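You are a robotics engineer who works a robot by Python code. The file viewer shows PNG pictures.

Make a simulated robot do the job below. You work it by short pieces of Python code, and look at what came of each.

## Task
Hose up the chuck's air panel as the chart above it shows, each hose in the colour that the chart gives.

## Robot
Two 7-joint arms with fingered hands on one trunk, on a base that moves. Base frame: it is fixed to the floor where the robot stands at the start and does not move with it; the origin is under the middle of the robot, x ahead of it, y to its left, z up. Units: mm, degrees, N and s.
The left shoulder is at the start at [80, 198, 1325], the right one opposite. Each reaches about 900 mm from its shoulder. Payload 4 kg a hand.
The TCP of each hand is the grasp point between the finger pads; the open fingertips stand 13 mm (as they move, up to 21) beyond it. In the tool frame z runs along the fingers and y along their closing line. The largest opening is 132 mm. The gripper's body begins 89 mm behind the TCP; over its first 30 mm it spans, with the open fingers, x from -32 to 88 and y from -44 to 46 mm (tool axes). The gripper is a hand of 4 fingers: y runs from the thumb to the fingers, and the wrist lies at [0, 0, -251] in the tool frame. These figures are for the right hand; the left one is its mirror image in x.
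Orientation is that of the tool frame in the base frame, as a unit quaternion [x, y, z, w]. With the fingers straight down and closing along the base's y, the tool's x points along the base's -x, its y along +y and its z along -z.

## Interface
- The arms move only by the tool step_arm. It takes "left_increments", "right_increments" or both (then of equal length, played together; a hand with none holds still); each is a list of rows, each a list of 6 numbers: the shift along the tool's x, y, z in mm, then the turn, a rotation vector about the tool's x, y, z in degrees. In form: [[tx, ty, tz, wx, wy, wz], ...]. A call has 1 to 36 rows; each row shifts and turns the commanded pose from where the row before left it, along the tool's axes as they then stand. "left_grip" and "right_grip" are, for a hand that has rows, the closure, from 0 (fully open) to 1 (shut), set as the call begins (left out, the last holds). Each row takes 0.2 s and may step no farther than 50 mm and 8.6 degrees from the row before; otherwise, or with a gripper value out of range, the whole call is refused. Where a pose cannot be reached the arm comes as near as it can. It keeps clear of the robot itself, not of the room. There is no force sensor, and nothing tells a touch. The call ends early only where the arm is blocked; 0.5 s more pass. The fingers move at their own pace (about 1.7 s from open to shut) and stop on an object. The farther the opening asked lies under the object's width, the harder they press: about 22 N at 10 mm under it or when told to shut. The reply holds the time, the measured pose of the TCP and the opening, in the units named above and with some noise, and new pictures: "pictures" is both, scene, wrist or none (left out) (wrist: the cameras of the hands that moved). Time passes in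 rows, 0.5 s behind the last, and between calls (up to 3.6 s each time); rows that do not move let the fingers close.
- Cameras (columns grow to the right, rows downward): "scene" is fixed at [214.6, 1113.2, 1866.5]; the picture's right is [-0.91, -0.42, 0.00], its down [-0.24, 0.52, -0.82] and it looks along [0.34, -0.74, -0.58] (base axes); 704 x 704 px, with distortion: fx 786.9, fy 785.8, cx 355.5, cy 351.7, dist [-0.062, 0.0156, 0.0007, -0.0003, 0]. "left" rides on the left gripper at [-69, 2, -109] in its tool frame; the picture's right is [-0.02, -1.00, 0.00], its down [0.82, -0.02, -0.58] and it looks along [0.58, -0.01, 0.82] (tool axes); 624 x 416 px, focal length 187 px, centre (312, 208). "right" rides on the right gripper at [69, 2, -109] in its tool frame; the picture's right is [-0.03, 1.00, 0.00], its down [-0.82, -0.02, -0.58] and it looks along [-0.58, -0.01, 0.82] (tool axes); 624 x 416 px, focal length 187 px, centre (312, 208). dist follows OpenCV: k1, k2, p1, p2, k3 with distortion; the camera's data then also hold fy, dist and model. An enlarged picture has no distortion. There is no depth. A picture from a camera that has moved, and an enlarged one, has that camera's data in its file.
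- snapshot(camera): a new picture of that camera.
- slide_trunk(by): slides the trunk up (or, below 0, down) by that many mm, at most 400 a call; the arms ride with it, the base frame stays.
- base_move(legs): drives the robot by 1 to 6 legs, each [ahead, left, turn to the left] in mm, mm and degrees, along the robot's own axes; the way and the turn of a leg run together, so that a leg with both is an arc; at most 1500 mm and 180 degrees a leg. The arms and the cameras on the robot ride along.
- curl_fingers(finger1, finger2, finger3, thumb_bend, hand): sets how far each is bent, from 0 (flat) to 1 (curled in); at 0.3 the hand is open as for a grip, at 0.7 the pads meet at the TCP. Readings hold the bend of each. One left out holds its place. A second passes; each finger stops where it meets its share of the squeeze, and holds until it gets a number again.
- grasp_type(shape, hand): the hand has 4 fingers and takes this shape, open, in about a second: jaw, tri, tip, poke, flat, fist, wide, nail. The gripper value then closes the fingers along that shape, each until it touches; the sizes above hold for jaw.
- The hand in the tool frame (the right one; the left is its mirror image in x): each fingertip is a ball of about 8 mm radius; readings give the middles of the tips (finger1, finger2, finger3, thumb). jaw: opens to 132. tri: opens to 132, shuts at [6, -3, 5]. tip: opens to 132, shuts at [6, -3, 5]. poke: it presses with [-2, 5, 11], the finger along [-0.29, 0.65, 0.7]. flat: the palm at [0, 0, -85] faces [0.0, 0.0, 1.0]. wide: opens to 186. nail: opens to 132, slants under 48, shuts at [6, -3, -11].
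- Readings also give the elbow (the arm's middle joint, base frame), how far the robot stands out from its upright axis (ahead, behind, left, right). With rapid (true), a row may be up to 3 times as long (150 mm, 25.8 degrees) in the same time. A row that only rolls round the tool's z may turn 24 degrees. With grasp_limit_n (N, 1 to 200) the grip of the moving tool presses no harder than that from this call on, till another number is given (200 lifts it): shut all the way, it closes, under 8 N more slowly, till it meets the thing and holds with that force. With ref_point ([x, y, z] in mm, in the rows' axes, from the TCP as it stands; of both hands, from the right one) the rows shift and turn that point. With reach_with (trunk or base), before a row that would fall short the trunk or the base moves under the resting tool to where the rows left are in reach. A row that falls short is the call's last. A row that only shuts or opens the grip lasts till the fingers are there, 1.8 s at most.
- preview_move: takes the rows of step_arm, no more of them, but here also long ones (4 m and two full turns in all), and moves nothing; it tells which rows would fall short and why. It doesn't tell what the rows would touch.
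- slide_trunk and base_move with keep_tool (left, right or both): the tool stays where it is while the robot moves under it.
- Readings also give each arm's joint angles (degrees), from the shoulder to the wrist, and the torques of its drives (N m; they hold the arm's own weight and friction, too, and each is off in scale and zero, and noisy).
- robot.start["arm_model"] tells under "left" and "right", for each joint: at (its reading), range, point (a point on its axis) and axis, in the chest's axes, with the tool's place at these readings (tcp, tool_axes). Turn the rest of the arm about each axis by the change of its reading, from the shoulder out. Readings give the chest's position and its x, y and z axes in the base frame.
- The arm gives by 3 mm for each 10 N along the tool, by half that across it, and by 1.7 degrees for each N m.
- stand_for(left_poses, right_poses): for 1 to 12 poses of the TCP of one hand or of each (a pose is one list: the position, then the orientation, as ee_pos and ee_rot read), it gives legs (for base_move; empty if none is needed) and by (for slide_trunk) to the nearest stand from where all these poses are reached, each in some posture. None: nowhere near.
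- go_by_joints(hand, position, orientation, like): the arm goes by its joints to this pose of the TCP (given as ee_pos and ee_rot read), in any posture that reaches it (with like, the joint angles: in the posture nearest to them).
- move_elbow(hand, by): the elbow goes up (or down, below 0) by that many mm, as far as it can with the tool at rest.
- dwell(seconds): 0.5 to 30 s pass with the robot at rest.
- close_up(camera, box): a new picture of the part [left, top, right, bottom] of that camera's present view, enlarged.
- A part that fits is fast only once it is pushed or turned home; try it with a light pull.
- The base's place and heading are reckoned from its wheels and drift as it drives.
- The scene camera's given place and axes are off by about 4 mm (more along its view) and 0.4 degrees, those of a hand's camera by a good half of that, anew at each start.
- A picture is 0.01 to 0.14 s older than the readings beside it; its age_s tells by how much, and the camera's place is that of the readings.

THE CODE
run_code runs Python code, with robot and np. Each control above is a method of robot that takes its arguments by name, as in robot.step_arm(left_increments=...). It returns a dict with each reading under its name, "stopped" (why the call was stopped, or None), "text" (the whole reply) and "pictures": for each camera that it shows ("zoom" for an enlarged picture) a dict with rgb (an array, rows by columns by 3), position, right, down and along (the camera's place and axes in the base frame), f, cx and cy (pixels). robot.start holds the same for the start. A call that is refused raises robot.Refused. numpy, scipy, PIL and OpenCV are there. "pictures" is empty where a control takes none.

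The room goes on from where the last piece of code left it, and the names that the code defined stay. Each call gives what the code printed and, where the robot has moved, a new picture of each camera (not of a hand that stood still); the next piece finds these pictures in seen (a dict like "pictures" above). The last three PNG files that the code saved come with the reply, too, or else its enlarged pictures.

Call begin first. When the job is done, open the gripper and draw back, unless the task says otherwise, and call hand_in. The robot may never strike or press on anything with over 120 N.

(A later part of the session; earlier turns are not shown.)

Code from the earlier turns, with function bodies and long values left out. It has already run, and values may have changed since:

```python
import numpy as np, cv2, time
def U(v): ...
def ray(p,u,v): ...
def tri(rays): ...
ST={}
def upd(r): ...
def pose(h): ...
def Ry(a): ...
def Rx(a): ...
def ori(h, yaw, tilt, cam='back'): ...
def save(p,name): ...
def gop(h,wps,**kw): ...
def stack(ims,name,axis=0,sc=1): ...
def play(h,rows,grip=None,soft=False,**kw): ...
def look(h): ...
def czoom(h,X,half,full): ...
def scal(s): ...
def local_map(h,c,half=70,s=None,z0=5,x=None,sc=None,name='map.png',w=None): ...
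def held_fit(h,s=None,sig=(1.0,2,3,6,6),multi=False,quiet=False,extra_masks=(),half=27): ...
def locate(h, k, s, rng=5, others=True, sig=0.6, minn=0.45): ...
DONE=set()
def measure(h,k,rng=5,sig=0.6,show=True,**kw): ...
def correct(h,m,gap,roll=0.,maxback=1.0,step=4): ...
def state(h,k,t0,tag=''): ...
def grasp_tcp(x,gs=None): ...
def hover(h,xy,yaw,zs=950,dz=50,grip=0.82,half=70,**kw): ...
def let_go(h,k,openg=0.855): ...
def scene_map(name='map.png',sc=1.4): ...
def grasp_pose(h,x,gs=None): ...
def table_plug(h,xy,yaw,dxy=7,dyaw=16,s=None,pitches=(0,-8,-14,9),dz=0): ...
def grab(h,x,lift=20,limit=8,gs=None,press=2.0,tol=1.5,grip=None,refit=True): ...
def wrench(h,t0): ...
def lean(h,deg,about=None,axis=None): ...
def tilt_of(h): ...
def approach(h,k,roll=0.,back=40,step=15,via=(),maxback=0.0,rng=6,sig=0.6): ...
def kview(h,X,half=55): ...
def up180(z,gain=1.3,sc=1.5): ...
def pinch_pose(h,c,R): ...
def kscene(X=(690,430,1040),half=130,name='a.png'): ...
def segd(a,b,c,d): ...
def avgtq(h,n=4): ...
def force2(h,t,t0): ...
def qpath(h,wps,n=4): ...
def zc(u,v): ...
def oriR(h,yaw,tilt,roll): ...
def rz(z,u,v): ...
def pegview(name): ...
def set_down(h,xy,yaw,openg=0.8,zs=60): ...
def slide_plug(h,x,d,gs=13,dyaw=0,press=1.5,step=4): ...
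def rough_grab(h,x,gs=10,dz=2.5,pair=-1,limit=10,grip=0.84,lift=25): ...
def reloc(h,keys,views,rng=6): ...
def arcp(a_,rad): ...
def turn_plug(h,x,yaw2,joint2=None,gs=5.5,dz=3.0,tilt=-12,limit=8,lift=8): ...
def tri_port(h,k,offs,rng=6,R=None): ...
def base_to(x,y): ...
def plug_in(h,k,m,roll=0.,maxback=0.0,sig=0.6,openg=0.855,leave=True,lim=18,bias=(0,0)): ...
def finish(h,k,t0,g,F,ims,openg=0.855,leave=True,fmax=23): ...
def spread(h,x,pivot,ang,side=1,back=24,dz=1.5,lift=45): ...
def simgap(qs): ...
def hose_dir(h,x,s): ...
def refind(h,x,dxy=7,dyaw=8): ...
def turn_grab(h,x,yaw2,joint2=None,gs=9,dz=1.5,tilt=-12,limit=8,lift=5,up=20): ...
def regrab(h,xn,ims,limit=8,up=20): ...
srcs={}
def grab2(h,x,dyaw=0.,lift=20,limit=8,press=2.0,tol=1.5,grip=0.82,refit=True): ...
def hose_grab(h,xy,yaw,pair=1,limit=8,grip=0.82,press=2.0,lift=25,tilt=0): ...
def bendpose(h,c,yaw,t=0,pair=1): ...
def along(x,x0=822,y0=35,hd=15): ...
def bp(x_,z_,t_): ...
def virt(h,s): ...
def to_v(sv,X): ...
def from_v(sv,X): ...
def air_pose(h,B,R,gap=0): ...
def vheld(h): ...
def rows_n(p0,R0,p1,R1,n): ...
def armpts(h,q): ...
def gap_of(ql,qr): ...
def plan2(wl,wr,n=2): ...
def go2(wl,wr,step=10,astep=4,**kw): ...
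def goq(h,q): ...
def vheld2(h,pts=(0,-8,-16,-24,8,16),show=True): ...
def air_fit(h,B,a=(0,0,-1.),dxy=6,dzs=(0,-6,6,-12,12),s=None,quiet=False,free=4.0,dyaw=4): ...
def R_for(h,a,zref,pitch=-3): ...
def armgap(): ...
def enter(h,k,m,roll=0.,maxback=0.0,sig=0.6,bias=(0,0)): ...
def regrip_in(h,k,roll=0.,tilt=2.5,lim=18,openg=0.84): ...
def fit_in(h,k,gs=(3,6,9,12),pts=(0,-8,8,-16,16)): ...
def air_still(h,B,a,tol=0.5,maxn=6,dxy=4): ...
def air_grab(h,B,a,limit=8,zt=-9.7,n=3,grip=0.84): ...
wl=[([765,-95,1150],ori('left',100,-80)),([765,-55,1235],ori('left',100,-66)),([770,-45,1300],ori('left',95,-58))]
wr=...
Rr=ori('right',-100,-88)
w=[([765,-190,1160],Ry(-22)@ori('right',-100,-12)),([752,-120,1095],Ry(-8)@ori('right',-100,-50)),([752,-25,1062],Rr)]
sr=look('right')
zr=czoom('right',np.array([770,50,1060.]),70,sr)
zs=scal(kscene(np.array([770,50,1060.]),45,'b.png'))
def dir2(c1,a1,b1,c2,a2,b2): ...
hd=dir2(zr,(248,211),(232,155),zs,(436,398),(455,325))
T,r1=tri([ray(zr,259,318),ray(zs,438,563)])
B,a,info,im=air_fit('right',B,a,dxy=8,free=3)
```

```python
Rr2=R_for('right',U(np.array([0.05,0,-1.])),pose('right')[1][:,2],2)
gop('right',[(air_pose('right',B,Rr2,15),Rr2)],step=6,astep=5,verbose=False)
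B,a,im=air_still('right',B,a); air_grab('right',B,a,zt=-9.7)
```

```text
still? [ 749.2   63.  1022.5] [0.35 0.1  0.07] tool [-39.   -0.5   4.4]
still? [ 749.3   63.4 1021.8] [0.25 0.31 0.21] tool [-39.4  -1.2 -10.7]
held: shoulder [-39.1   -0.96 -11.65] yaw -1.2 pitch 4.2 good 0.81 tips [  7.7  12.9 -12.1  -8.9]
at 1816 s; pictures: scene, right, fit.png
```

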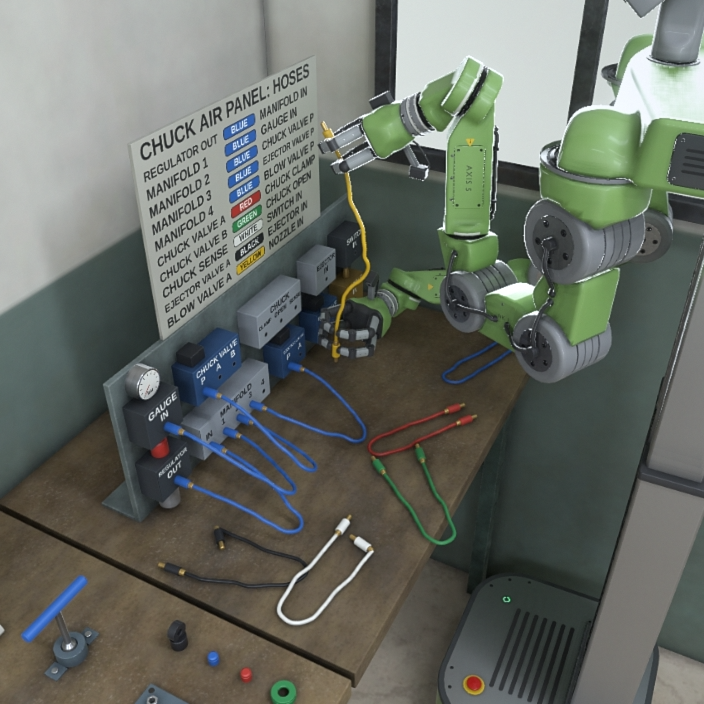

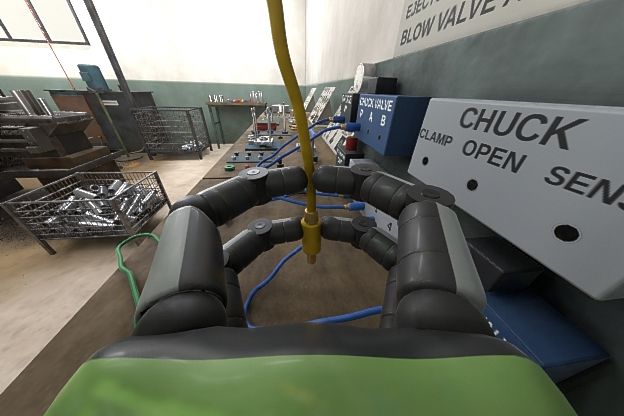

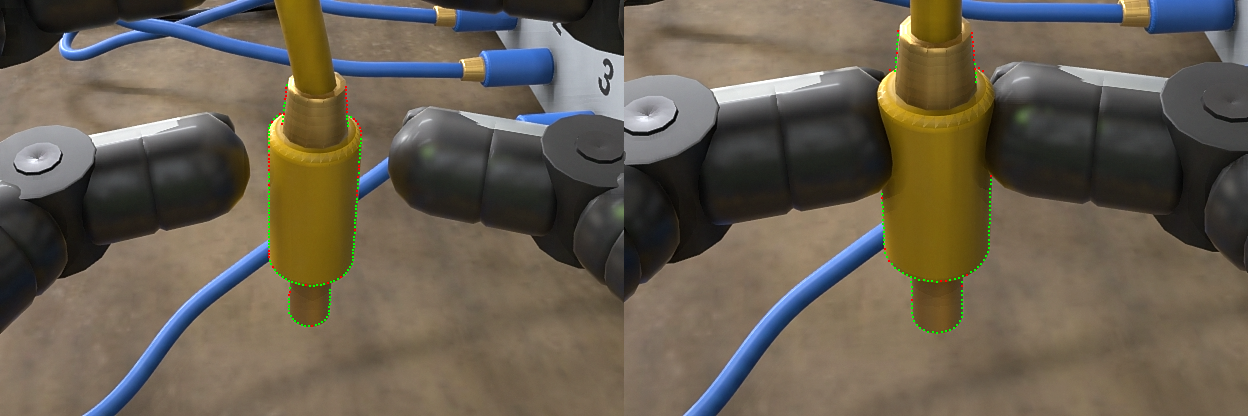

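```python
wl=[([775,60,1290],ori('left',0,42)),([780,30,1150],ori('left',0,20)),([785,-40,1020],ori('left',0,3))]
wr=[([748,-30,1055],ori('right',-80,-45)),([755,-140,1015],ori('right',-35,-2)),([765,-230,975],ori('right',0,3))]
plan2(wl,wr,1)
for a_,b_ in zip(wl,wr): go2([a_],[b_],step=12,astep=5)
held_fit('left'); held_fit('right')
m=approach('right','NOZ',roll=0,back=20,step=8); print(armgap(),ST['right_joint angles'])
```

```text
[ -23.   -8.   72.   93.   51. -157.  -12.    0.] [  -2.   -9.   78.   29.   91. -127.   45.    0.] gap 229
[ -22.   -6.   66.   74.   58. -155.   -6.    0.] [ -10.   -9.   70.   48.   58. -143.   11.    0.] gap 174
[ -26.   11.   45.   56.   53. -141.   -9.    0.] [   1.   -8.   54.   63.   50. -134.  -42.    0.] gap 191
off [ 0.4  0.9 -0.2] [ 2.  -0.7 -1.5]
off [ 0.7 -0.8 -0.7] [-2.5  0.8  0.2]
off [-0.3 -1.4  1.6] [-0.5 -1.3  0.5]
held: shoulder [ 37.58  -0.24 -10.18] yaw -1.1 pitch -0.3 good 0.69 tips [  8.1  12.3 -12.6 -10. ]
held: shoulder [-39.11  -0.89 -10.88] yaw 0.8 pitch 2.6 good 0.5 tips [  7.7  12.9 -12.1  -8.9]
held: shoulder [-38.09  -0.58 -11.67] yaw 0.1 pitch 1.8 good 0.7 tips [  7.7  12.9 -12.1  -8.9]
NOZ gap 20.2 left -0.86 up -0.96 yaw -1.0 pitch 2.0 seen [('NOZ', np.float64(1.0), np.float64(4.04))] shift [-0.84  0.7  -0.2 ]
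(np.float64(190.34966941892247),) [1.1, -1.1, 44.2, 60.1, 46.2, -129.1, -41.7]
at 1837 s; pictures: scene, right, left, fit.png
```

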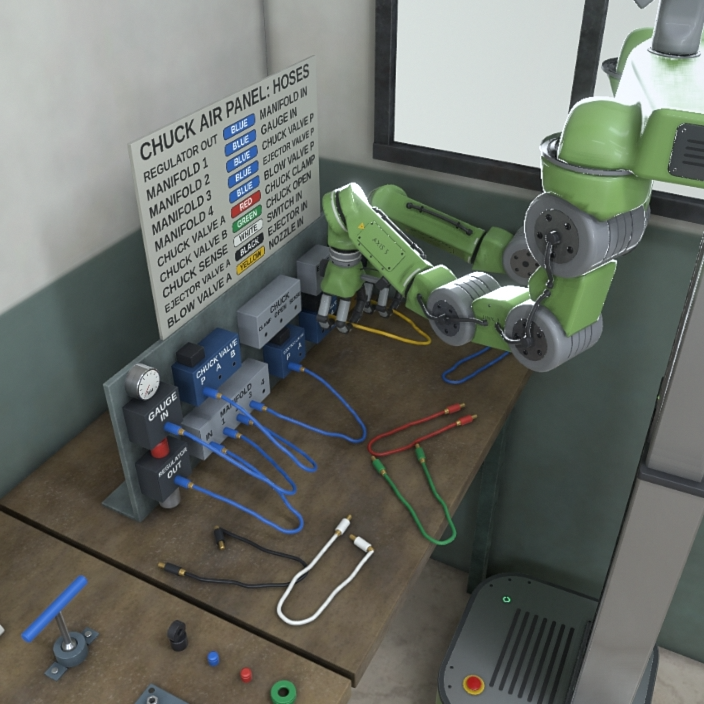

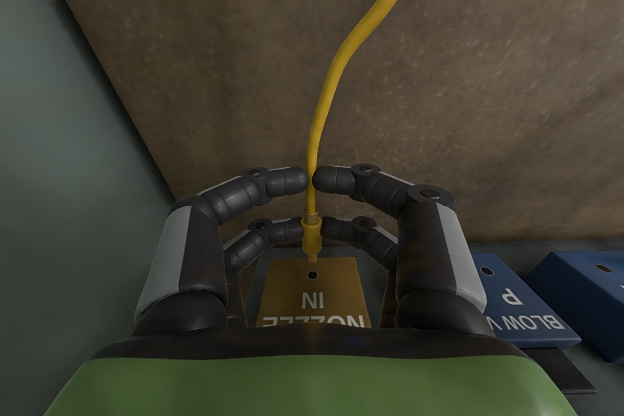

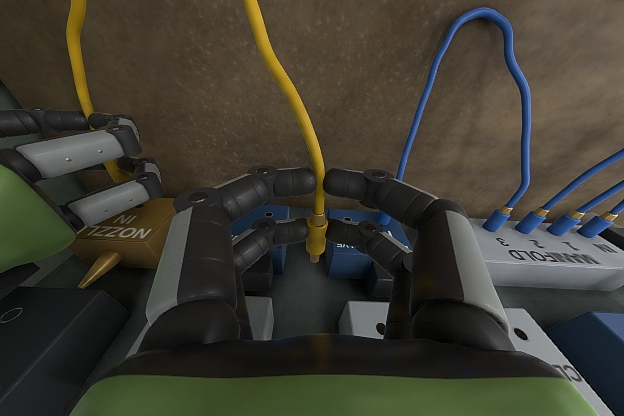

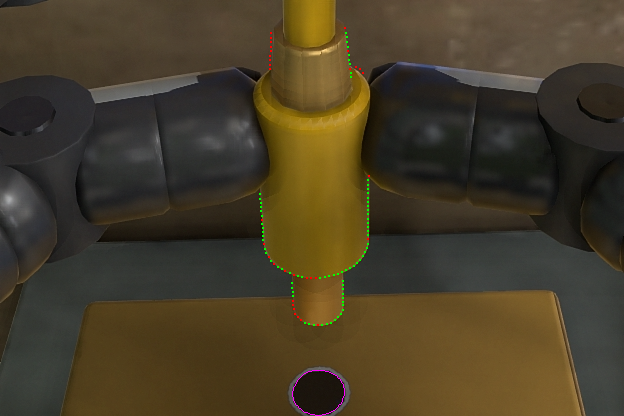

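```python
src=srcs['finish'][1].replace("g>gh+2:","g>gh+2.8:").replace("held=g<gh+1.7 and","held=g<max(gh+1.7,1.9) and")
exec(src)
plug_in('right','NOZ',m,roll=0,openg=0.86); print(DONE)
```

```text
held: shoulder [-37.52  -0.56 -12.11] yaw -0.1 pitch 1.8 good 0.71 tips [  7.7  12.9 -12.1  -8.9]
NOZ gap 10.3 left 0.07 up 0.79 yaw 0.1 pitch 1.5 seen [('NOZ', np.float64(1.0), np.float64(4.04))] shift [-0.94  0.23 -0.12]
entered to face 9.9 in hand [-36.6  -0.5 -12. ] pitch -8.1 F [3.4 0.1 1.2] good 0.68
in to face 5.8 in hand [-36.5  -0.6 -12. ] pitch -3.9 F [5.4 0.  2.8] good 0.68
push to face 5.2 in hand [-36.3  -0.4 -12. ] pitch -3.8 F [7.8 0.5 3.3] good 0.61
push to face 0.5 in hand [-36.4  -0.5 -12.4] pitch -0.9 F [ 6.7 -0.   3.2] good 0.58
push to face 0.4 in hand [-36.2  -0.6 -12.4] pitch -0.9 F [ 9.7 -0.1  2.5] good 0.63
push to face 0.2 in hand [-36.   -0.5 -12.5] pitch -0.8 F [13.2  0.3  3.4] good 0.63
ease to face 0.8 in hand [-36.2  -0.6 -12.4] pitch -1.3 F [3.1 1.2 3.6] good 0.6
pull to face 0.5 in hand [-36.5  -0.6 -12. ] pitch -2.2 F [0.8 0.1 3.7] good 0.66
pull to face 1.6 in hand [-36.8  -0.6 -11.8] pitch -2.6 F [-3.9 -0.1  2.9] good 0.65
rest to face 1.1 in hand [-36.8  -0.6 -11.6] pitch -3.1 F [-0.3 -0.4  0.6] good 0.62
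seated NOZ [-1.7  0.6 -0.1  0.3 -1.9] 0.55
{'MIN', 'M1', 'GAUGE', 'CVP', 'M3', 'M2', 'REG', 'NOZ', 'EVP'}
at 1852 s; pictures: scene, right, fit.png
```

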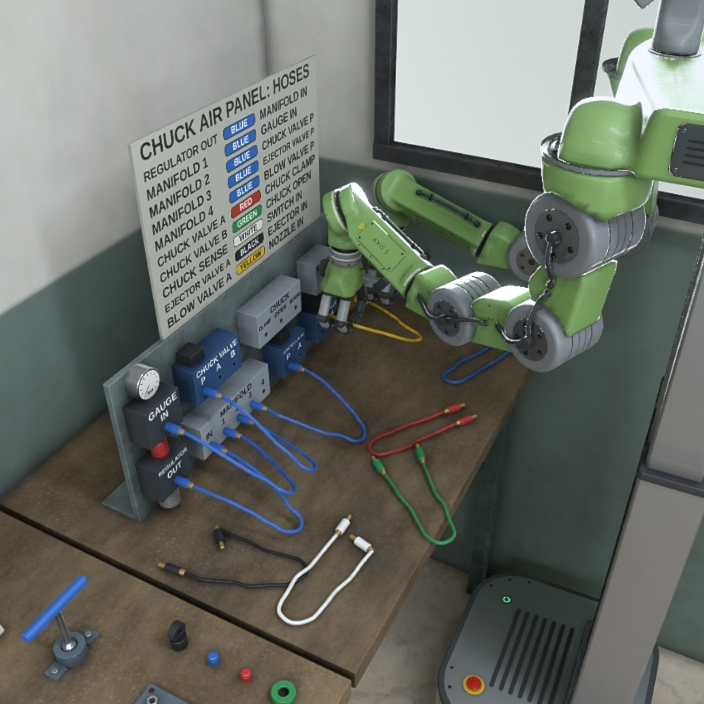

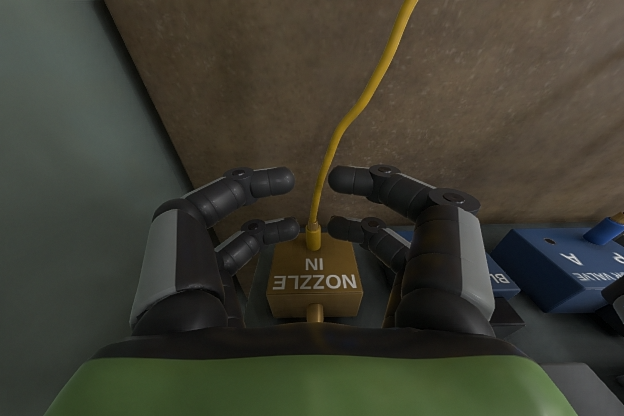

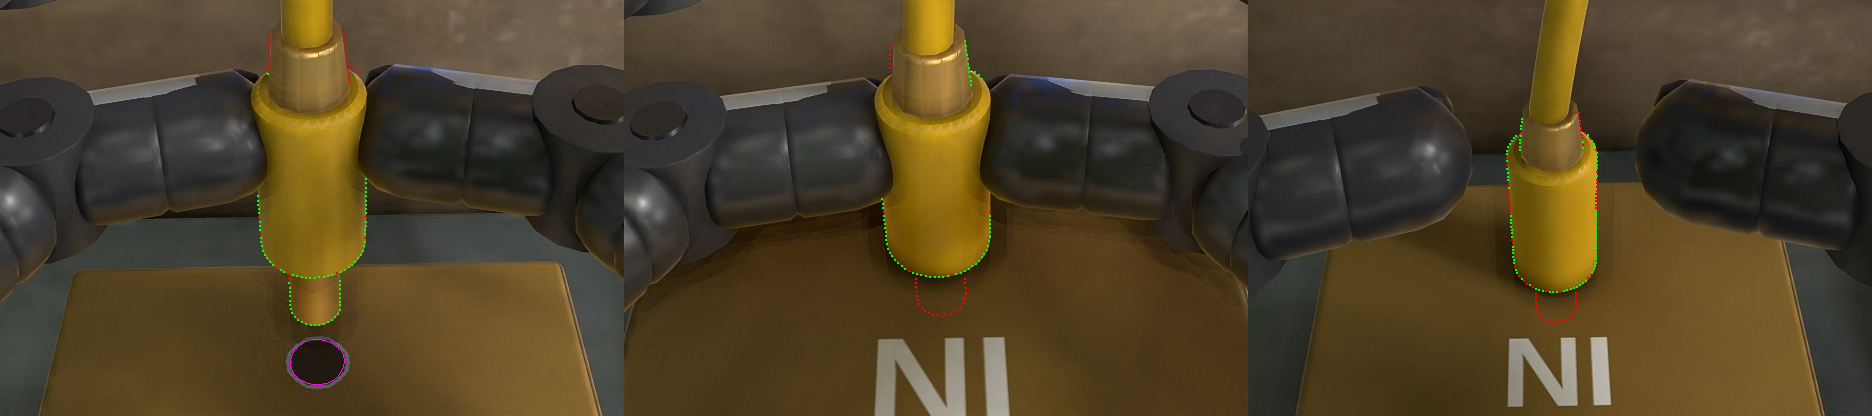

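```python
gop('right',[([765,-245,1020],ori('right',0,3)),([700,-285,1050],ori('right',0,5))],step=15,astep=5,verbose=False,grip=0.84)
m=approach('left','BVA',roll=-7,back=20,step=10); print(armgap(),ST['left_joint angles'])
plug_in('left','BVA',m,roll=-7,openg=0.86); print(DONE)
```

```text
held: shoulder [ 37.08  -0.24 -10.5 ] yaw -0.8 pitch 0.2 good 0.73 tips [  8.1  12.3 -12.6 -10. ]
BVA gap 20.6 left -1.73 up -1.87 yaw 0.3 pitch 0.7 seen [('BVA', np.float64(1.0), np.float64(4.05)), ('BVP', np.float64(1.0), np.float64(4.03))] shift [-1.14  0.74  1.77]
(np.float64(182.35960925971614),) [-31.6, 20.3, 35.7, 39.3, 42.0, -111.4, -22.7]
held: shoulder [ 36.87  -0.22 -10.7 ] yaw -0.8 pitch 0.1 good 0.77 tips [  8.1  12.3 -12.6 -10. ]
BVA gap 9.5 left -0.52 up 0.41 yaw 0.3 pitch 0.3 seen [('BVA', np.float64(1.0), np.float64(4.06)), ('BVP', np.float64(1.0), np.float64(4.04))] shift [-1.32 -0.11  1.29]
entered to face 8.9 in hand [ 36.2  -0.3 -10.7] pitch -0.0 F [ 3.  -0.2  0.1] good 0.61
in to face 5.6 in hand [ 35.9  -0.5 -10.8] pitch 1.3 F [ 5.6 -0.1  0.8] good 0.61
push to face 5.8 in hand [ 35.8  -0.7 -11.1] pitch -1.0 F [ 8.9 -0.6  1.2] good 0.67
push to face 5.1 in hand [ 35.3  -0.7 -11.1] pitch -2.2 F [11.6 -0.4  1.3] good 0.63
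push to face 0.8 in hand [ 35.3  -0.5 -11.1] pitch -2.7 F [8.2 0.2 2.6] good 0.64
push to face 0.6 in hand [ 35.1  -0.5 -11. ] pitch -3.3 F [12.6 -0.5  0.7] good 0.67
ease to face 0.8 in hand [ 35.3  -0.5 -11.1] pitch -3.7 F [3.1 0.1 2.2] good 0.67
pull to face 0.5 in hand [ 35.5  -0.4 -10.8] pitch -4.1 F [-3.5  0.5  3.8] good 0.69
rest to face 0.0 in hand [ 35.7  -0.5 -10.9] pitch -3.0 F [ 1.6 -0.6 -0.1] good 0.66
seated BVA [-1.   0.2  1.7 -0.  -1.9] 0.63
{'MIN', 'M1', 'GAUGE', 'CVP', 'M3', 'M2', 'BVA', 'REG', 'NOZ', 'EVP'}
at 1873 s; pictures: scene, right, left, fit.png
```

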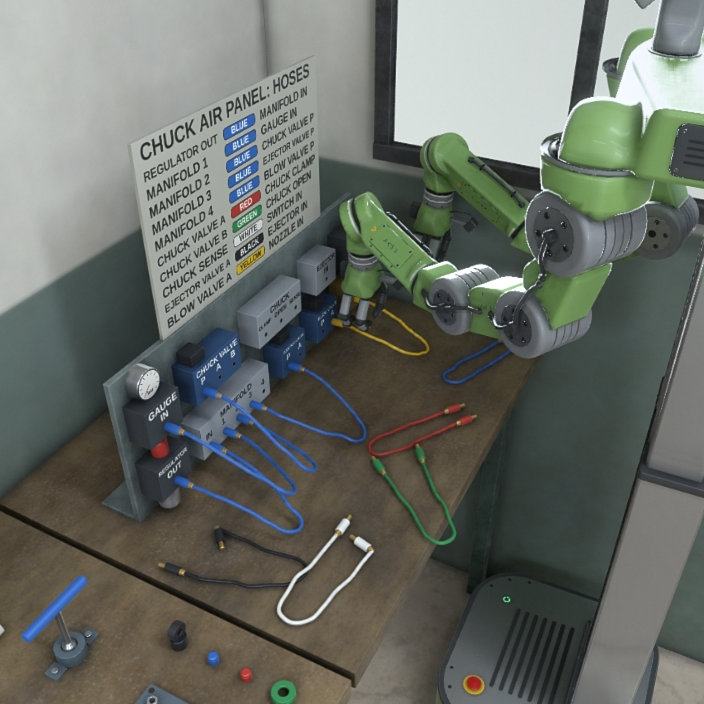

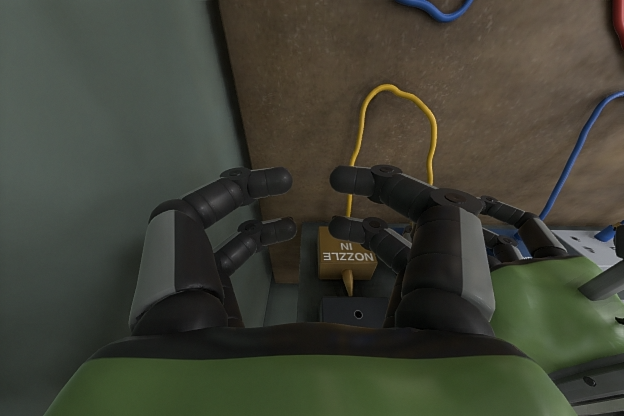

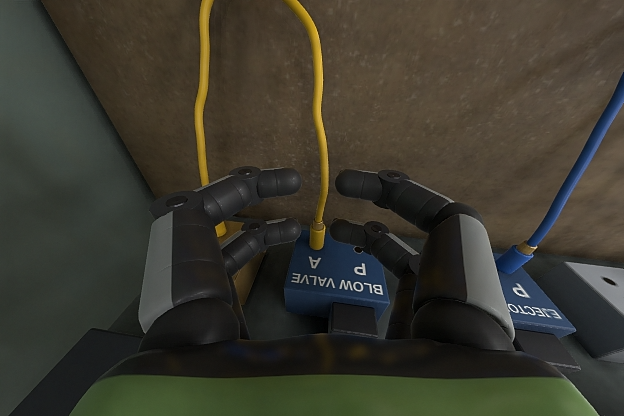

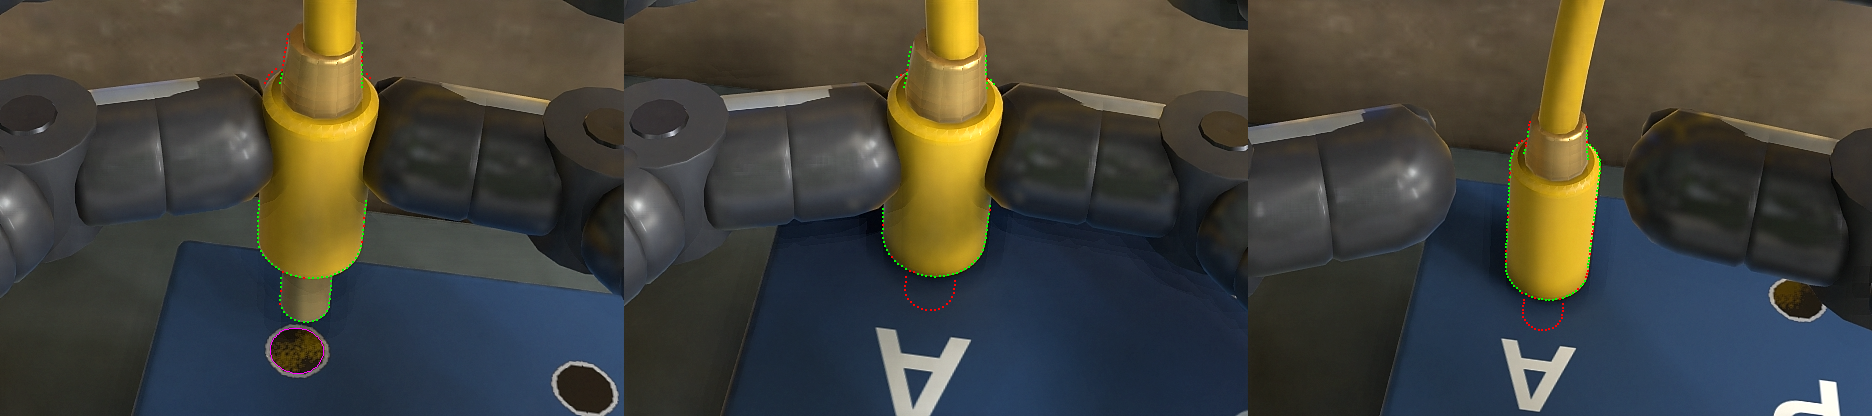

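```python
gop('left',[([775,-110,1040],oriR('left',0,5,-5)),([770,100,1130],ori('left',0,16))],step=18,astep=5,verbose=False,grip=0.82)
base_to(152,-17)
w=[([610,-200,1000],ori('right',-10,0)),([572,-122,938],ori('right',-22,0))]
print(qpath('right',w,2).round(0))
gop('right',w,step=15,astep=6,verbose=False,grip=0.8)
s=look('right'); im=local_map('right',(585,-145),half=70,s=s,x=None,name='map.png',sc=5,z0=3)
```

```text
None [149.3, -14.1, -0.8] [ 664.1  100.1 1131.7] [ 594.8 -286.2 1052. ]
[[   3.  -25.   71.   68.   58. -146.  -30.    0.]
 [  -3.  -21.   68.   62.   56. -142.  -22.    0.]
 [  -9.  -24.   66.   65.   50. -135.  -15.    0.]
 [ -16.  -26.   62.   65.   46. -128.   -7.    0.]]
at 1882 s; pictures: scene, right, left, map.png
```

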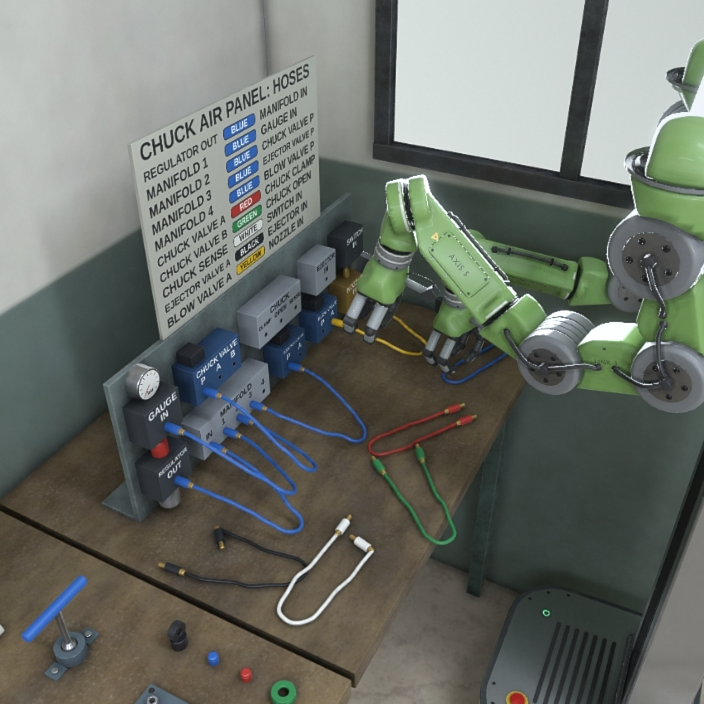

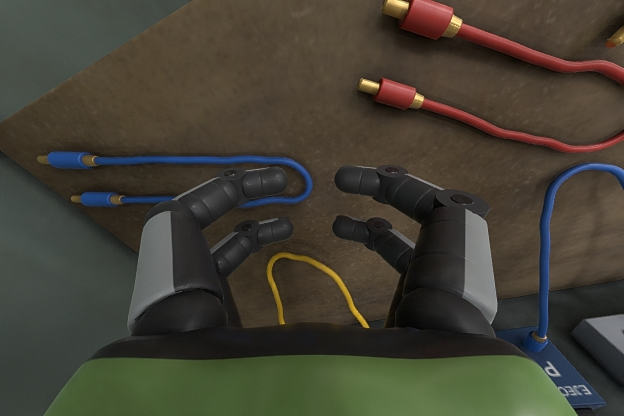

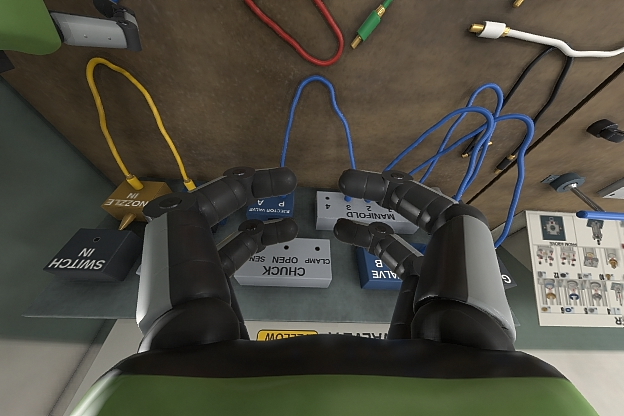

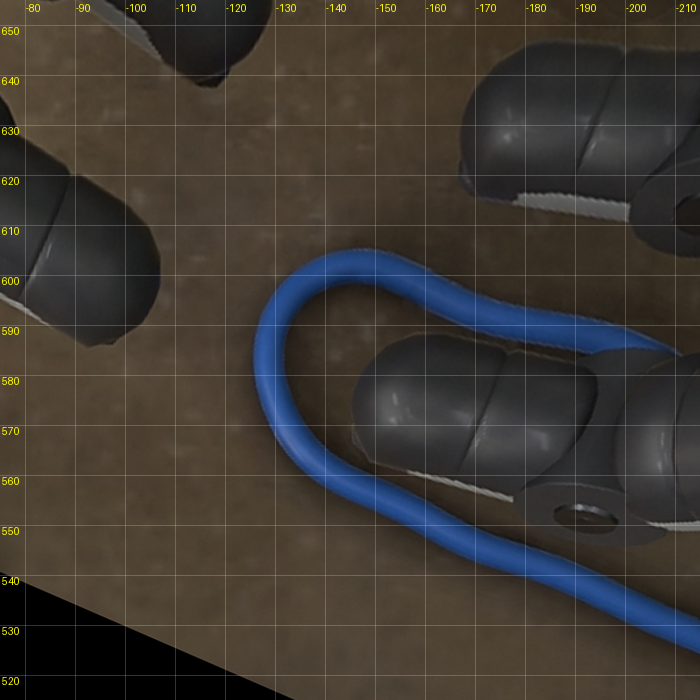

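```python
def OB(): b=ST['robot x, y, heading']; return np.array([b[0]-252,b[1]+17,0.])
hose_grab('right',(590.5,-130.2),-22,pair=-1)
f=np.array(ST['right_fingertips'])[:,1]
if f[0]-f[3]>14.5:
    w=[bendpose('right',(585,-155,990),-26,2,-1),bendpose('right',(585,-200,1070),-35,8,-1),bendpose('right',(615,-190,1160),-55,20,-1),bendpose('right',OB()+(765,-150,1245),-78,35,-1)]
    print(qpath('right',w,1).round(0)); gop('right',w,step=7,astep=3,verbose=False)
    upd(robot.dwell(seconds=2)); print(np.array(ST['right_fingertips'])[:,1],armgap())
```

```text
down [-2.13  0.34  0.01] F [ 0.3  0.2 -3.9]
[ 7.9  5.6 -4.7 -7.8]
[[  -9.  -27.   71.   63.   49. -133.   -7.    0.]
 [  -2.  -36.   85.   69.   55. -141.    1.    0.]
 [  -3.  -38.   93.   74.   54. -142.   22.    0.]
 [ -10.  -30.   93.   77.   44. -134.   44.    0.]]
[ 7.9  5.6 -4.7 -7.8] (np.float64(268.80192754358507),)
at 1905 s; pictures: scene, right, fit.png
```

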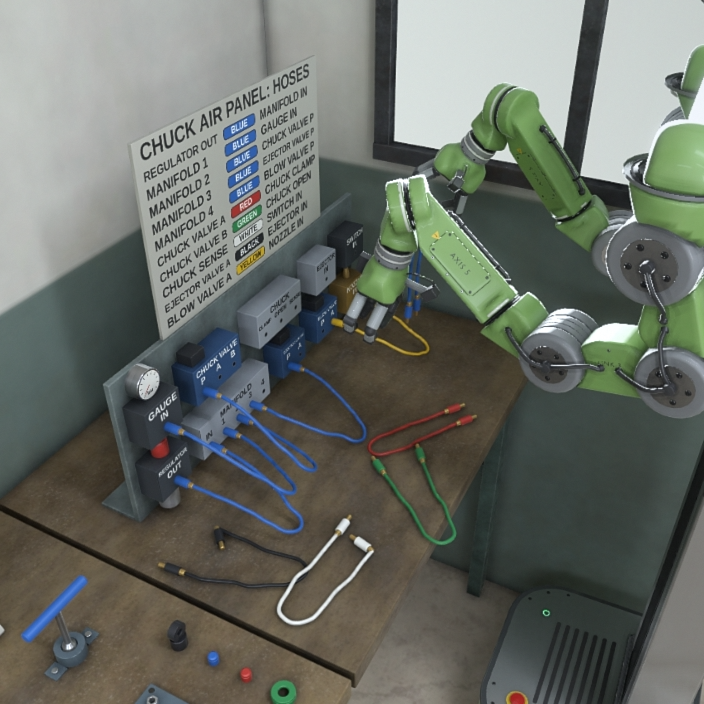

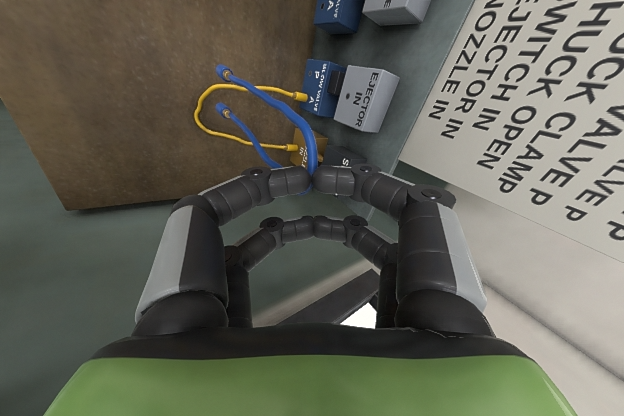

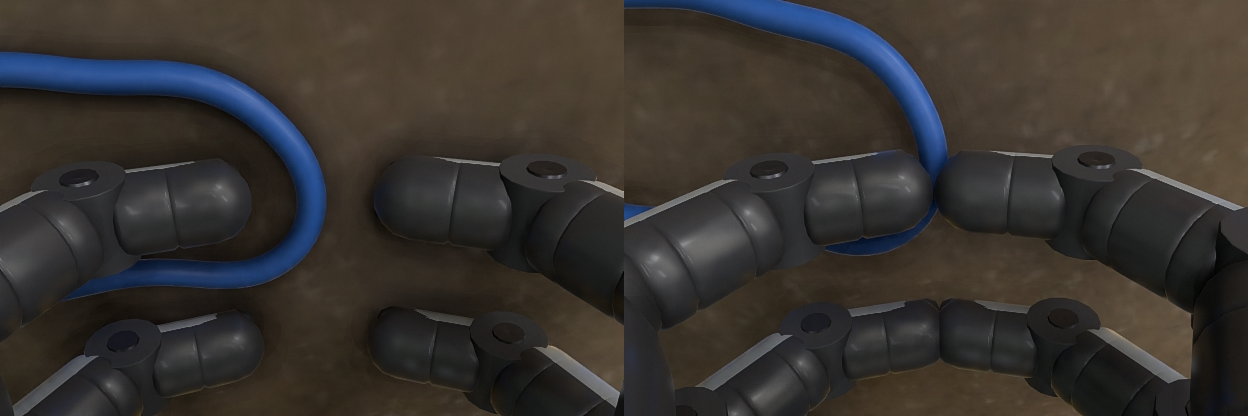

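```python
def ray_z(c,u,v,z):
    o,d=ray(c,u,v); return o+d*(z-o[2])/d[2]
def left_standby(B):
    O=OB(); Rl=ori('left',100,-87)
    w=[(O+[768,120,1125],Ry(-14)@ori('left',50,0)),(O+[758,80,1110],ori('left',100,-28)),(O+[755,10,1085],ori('left',100,-62)),(air_pose('left',B,Rl,60),Rl)]
    gop('left',w,step=15,astep=6,verbose=False,grip=0.8)
sr=look('right'); B=ray_z(sr,224,73,1042); B[2]=1024; print(B)
left_standby(B)
B,a,info,im=air_fit('left',B,dxy=12,dzs=(0,-8,8,-16,16,-24,24),free=3); save(im,'a.png'); print(a,armgap())
if info['good']>0.55:
    Rl=R_for('left',a,pose('left')[1][:,2],-2)
    gop('left',[(air_pose('left',B,Rl,15),Rl)],step=6,astep=5,verbose=False)
    B,a,im=air_still('left',B,a); air_grab('left',B,a,zt=-10)
```

```text
[ 673.77 -115.02 1024.  ]
hanging [ 672.5 -116.4 1024.4] tool [36.7  1.2 49.5] ang [-2.1 -4.3] good 0.71
[ 0.04 -0.01 -1.  ] (np.float64(198.30681523049674),)
still? [ 673.6 -116.6 1023.7] [0.1  0.27 0.11] tool [38.6  1.9  3.6]
still? [ 673.6 -116.6 1024.4] [0.2  0.33 0.1 ] tool [ 38.1   0.5 -10.3]
held: shoulder [ 37.79   1.83 -12.13] yaw -2.0 pitch 2.3 good 0.73 tips [  8.6  12.6 -12.2 -10. ]
at 1925 s; pictures: scene, left, a.png, fit.png
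```

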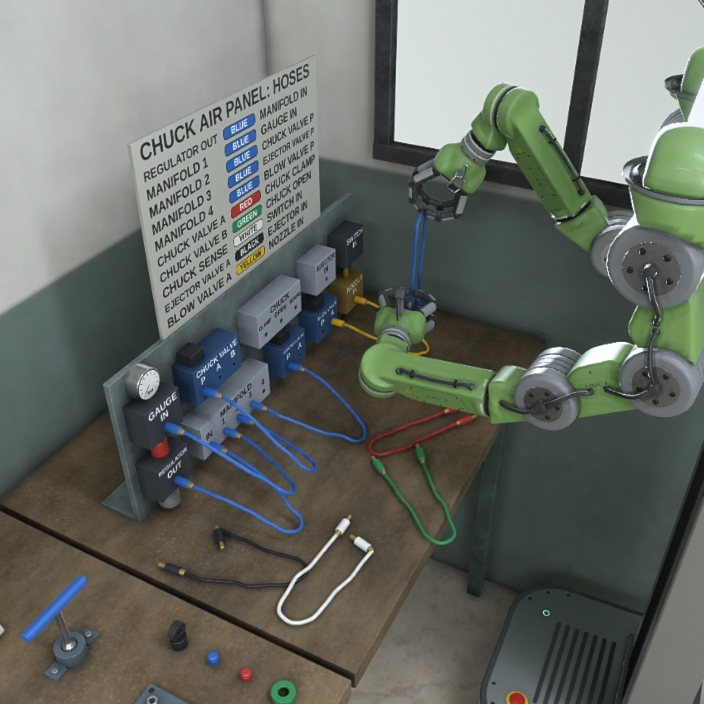

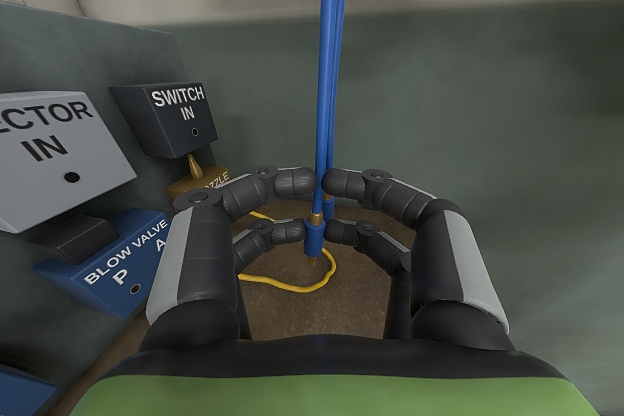

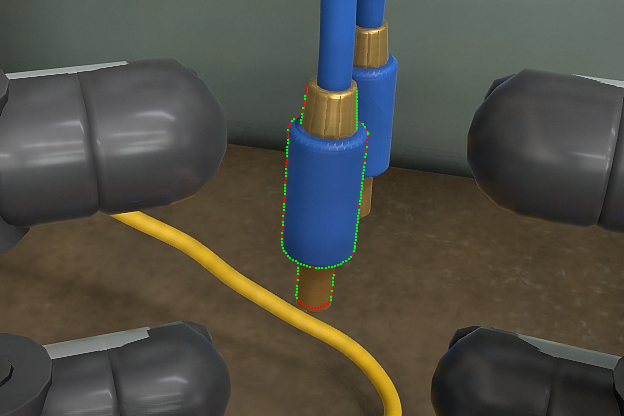

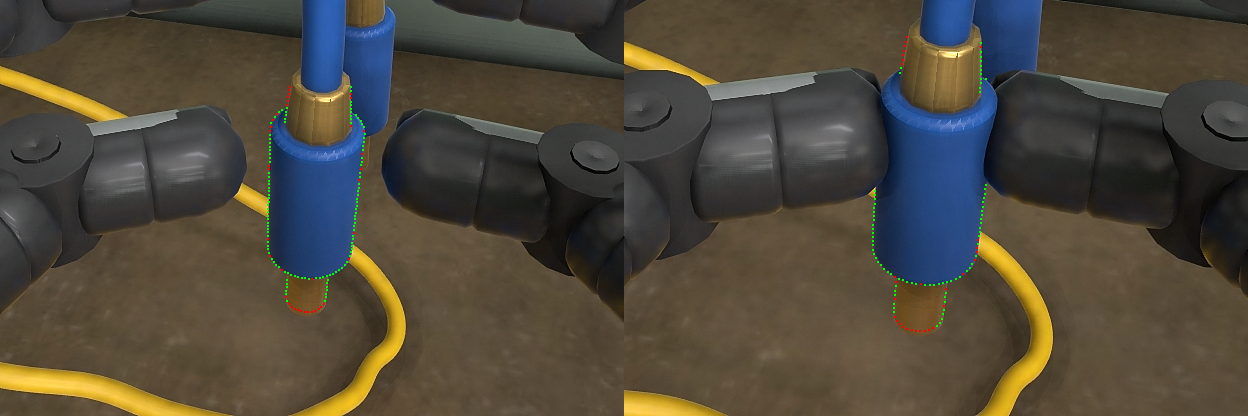

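```python
def release_bend(pair=-1):
    O=OB()
    wl=[(O+[765,-90,1150],ori('left',100,-80)),(O+[765,-55,1235],ori('left',100,-66)),(O+[770,-45,1300],ori('left',95,-58))]
    wr=[bendpose('right',O+(772,-165,1300),-80,42,pair),bendpose('right',O+(775,-185,1310),-80,44,pair),bendpose('right',O+(775,-190,1290),-80,42,pair)]
    for a_,b_ in zip(wl,wr): go2([a_],[b_],step=8,astep=3)
    play('right',[[0]*6]*5,grip=0.65)
    gop('right',[bendpose('right',O+(755,-225,1300),-80,44,pair)],step=8,verbose=False)
    return vheld2('left')
def left_high(z=1410):
    O=OB()
    w=[(O+[778,0,1340],Rx(-58)@ori('left',40,0)),(O+[782,40,1380],oriR('left',-5,34,-35)),(O+[760,50,z],ori('left',-18,60))]
    gop('left',w,step=5,astep=3,verbose=False); return vheld2('left')
def right_standby(z=1062):
    O=OB(); Rr=ori('right',-100,-88)
    w=[(O+[765,-190,1160],Ry(-22)@ori('right',-100,-12)),(O+[752,-120,1095],Ry(-8)@ori('right',-100,-50)),(O+[748,-25,z],Rr)]
    gop('right',w,step=15,astep=6,verbose=False,grip=0.8); upd(robot.dwell(seconds=6))
i1=release_bend(); i2=left_high(); stack([i1,i2],'fit.png',1)
right_standby(); X=OB()+[755,60,1060]
sr=look('right'); zr=czoom('right',X,70,sr); save(zr,'a.png'); zs=scal(kscene(X,45,'b.png'))
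```

```text
off [-0.8  1.1 -1.8] [-1.7 -0.7 -1.4]
off [1.3 0.3 1.9] [2.4 0.1 1.2]
off [ 0.5  0.2 -1.4] [-1.6 -1.7 -1. ]
left [ 37.2   1.8 -12.5] [-1.8  3.5] 0.78 [  8.6  12.6 -12.2 -10. ]
left [ 37.5   1.7 -12.2] [-1.8  3.4] 0.92 [  8.6  12.6 -12.2 -10. ]
at 1963 s; pictures: scene, right, left, fit.png, a.png, b.png
```

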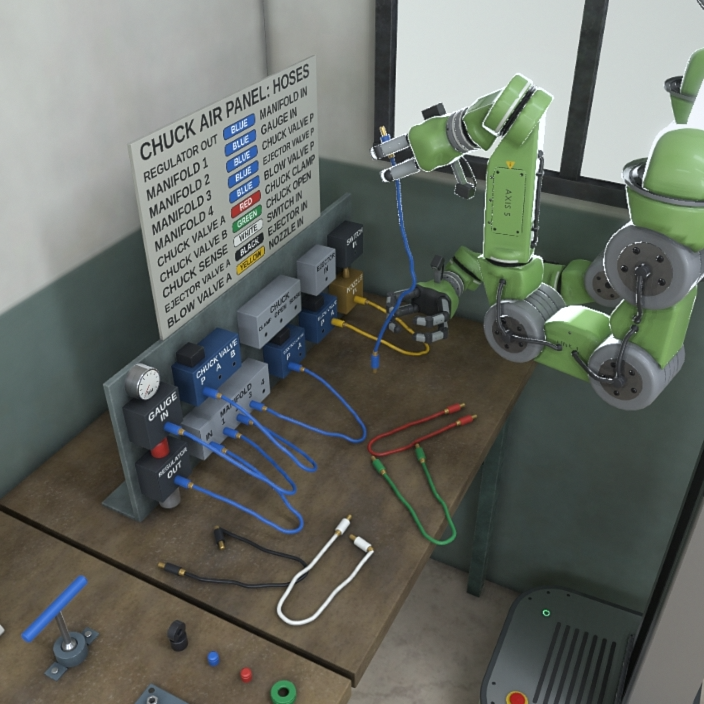

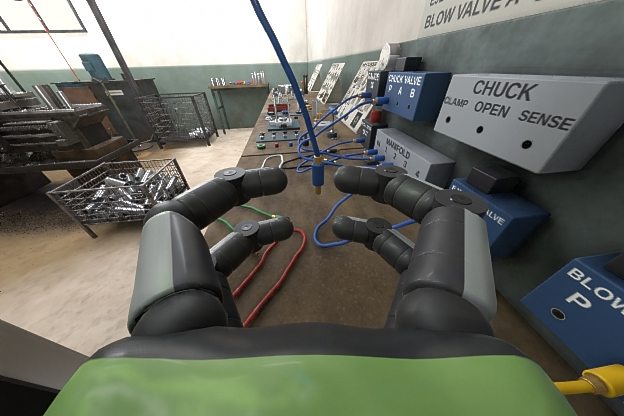

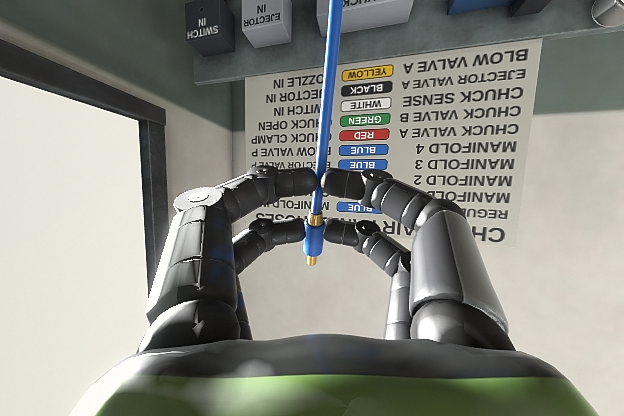

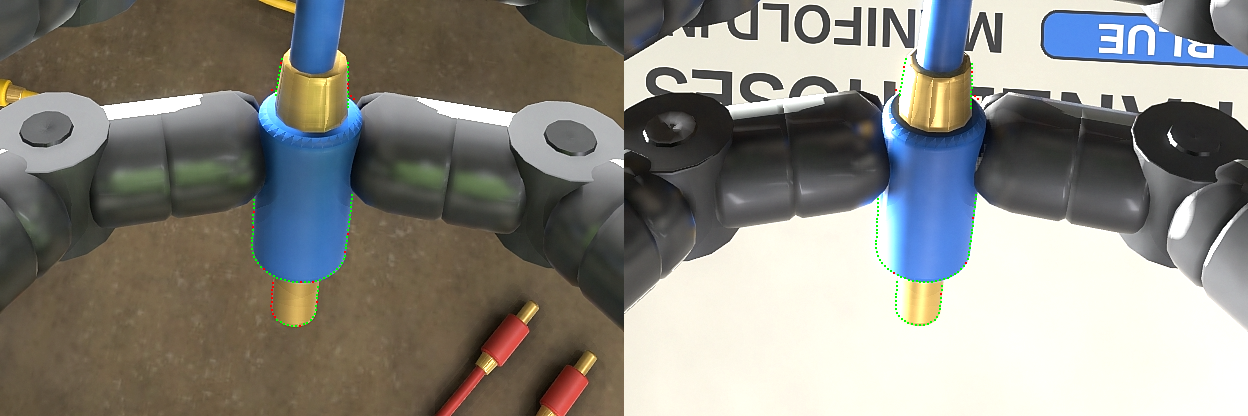

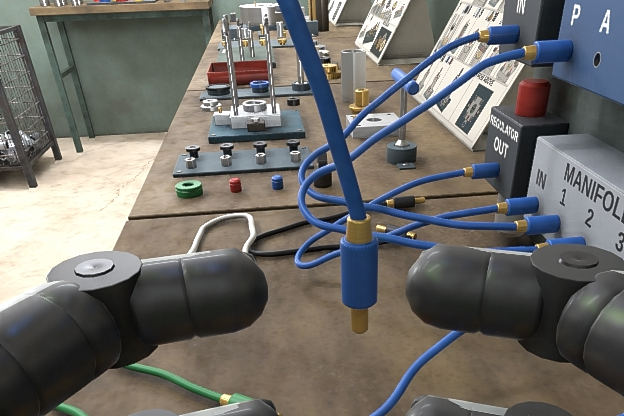

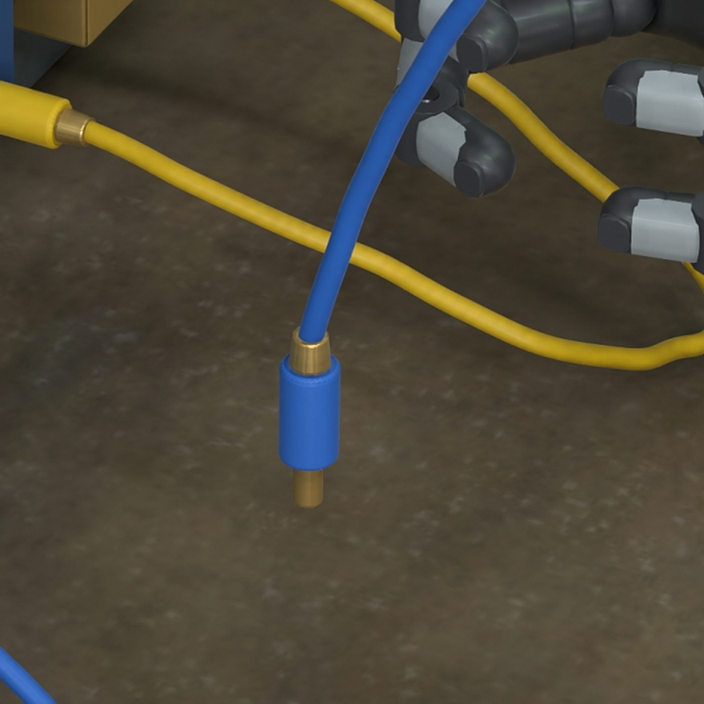

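```python
hd=dir2(zr,(358,216),(342,160),zs,(313,338),(335,265)); print('hose',hd,pose('right')[1].T@hd)
T,r1=tri([ray(zr,360,330),ray(zs,308,501)]); print(T,r1); B=T+[0,0,14]; a=np.array([0,0,-1.]); Rr=pose('right')[1]
gop('right',[(air_pose('right',B,Rr,40),Rr)],step=8,astep=5,verbose=False)
B,a,info,im=air_fit('right',B,a,dxy=8,free=3); save(im,'a.png')
lean_=np.degrees(np.arcsin((Rr.T@hd)[2]-(Rr.T@a)[2])); print('lean to palm',lean_)
Rr2=R_for('right',U(np.array([0.06,0,-1.])),Rr[:,2],np.clip(-3+0.4*lean_,-6,2))
gop('right',[(air_pose('right',B,Rr2,15),Rr2)],step=6,astep=5,verbose=False)
B,a,im=air_still('right',B,a); air_grab('right',B,a,zt=-9.7)
```

```text
hose [ 0.25 -0.11 -0.96] [-0.96  0.26 -0.03]
[ 671.3    59.56 1007.63] [0.02 0.02]
hanging [ 671.2   61.3 1019.8] tool [-38.4   0.4  29.5] ang [-0.2 -1.7] good 0.7
lean to palm -3.3419651510102555
still? [ 671.6   61.1 1020. ] [0.33 0.4  0.18] tool [-39.1   0.6   2.8]
still? [ 672.1   61.4 1020.8] [0.13 0.1  0.18] tool [-38.2  -1.1  -8.3]
held: shoulder [-38.39   0.92  -9.18] yaw 0.5 pitch 0.2 good 0.76 tips [  7.6  13.  -12.1 -10.5]
at 1973 s; pictures: scene, right, a.png, fit.png
```

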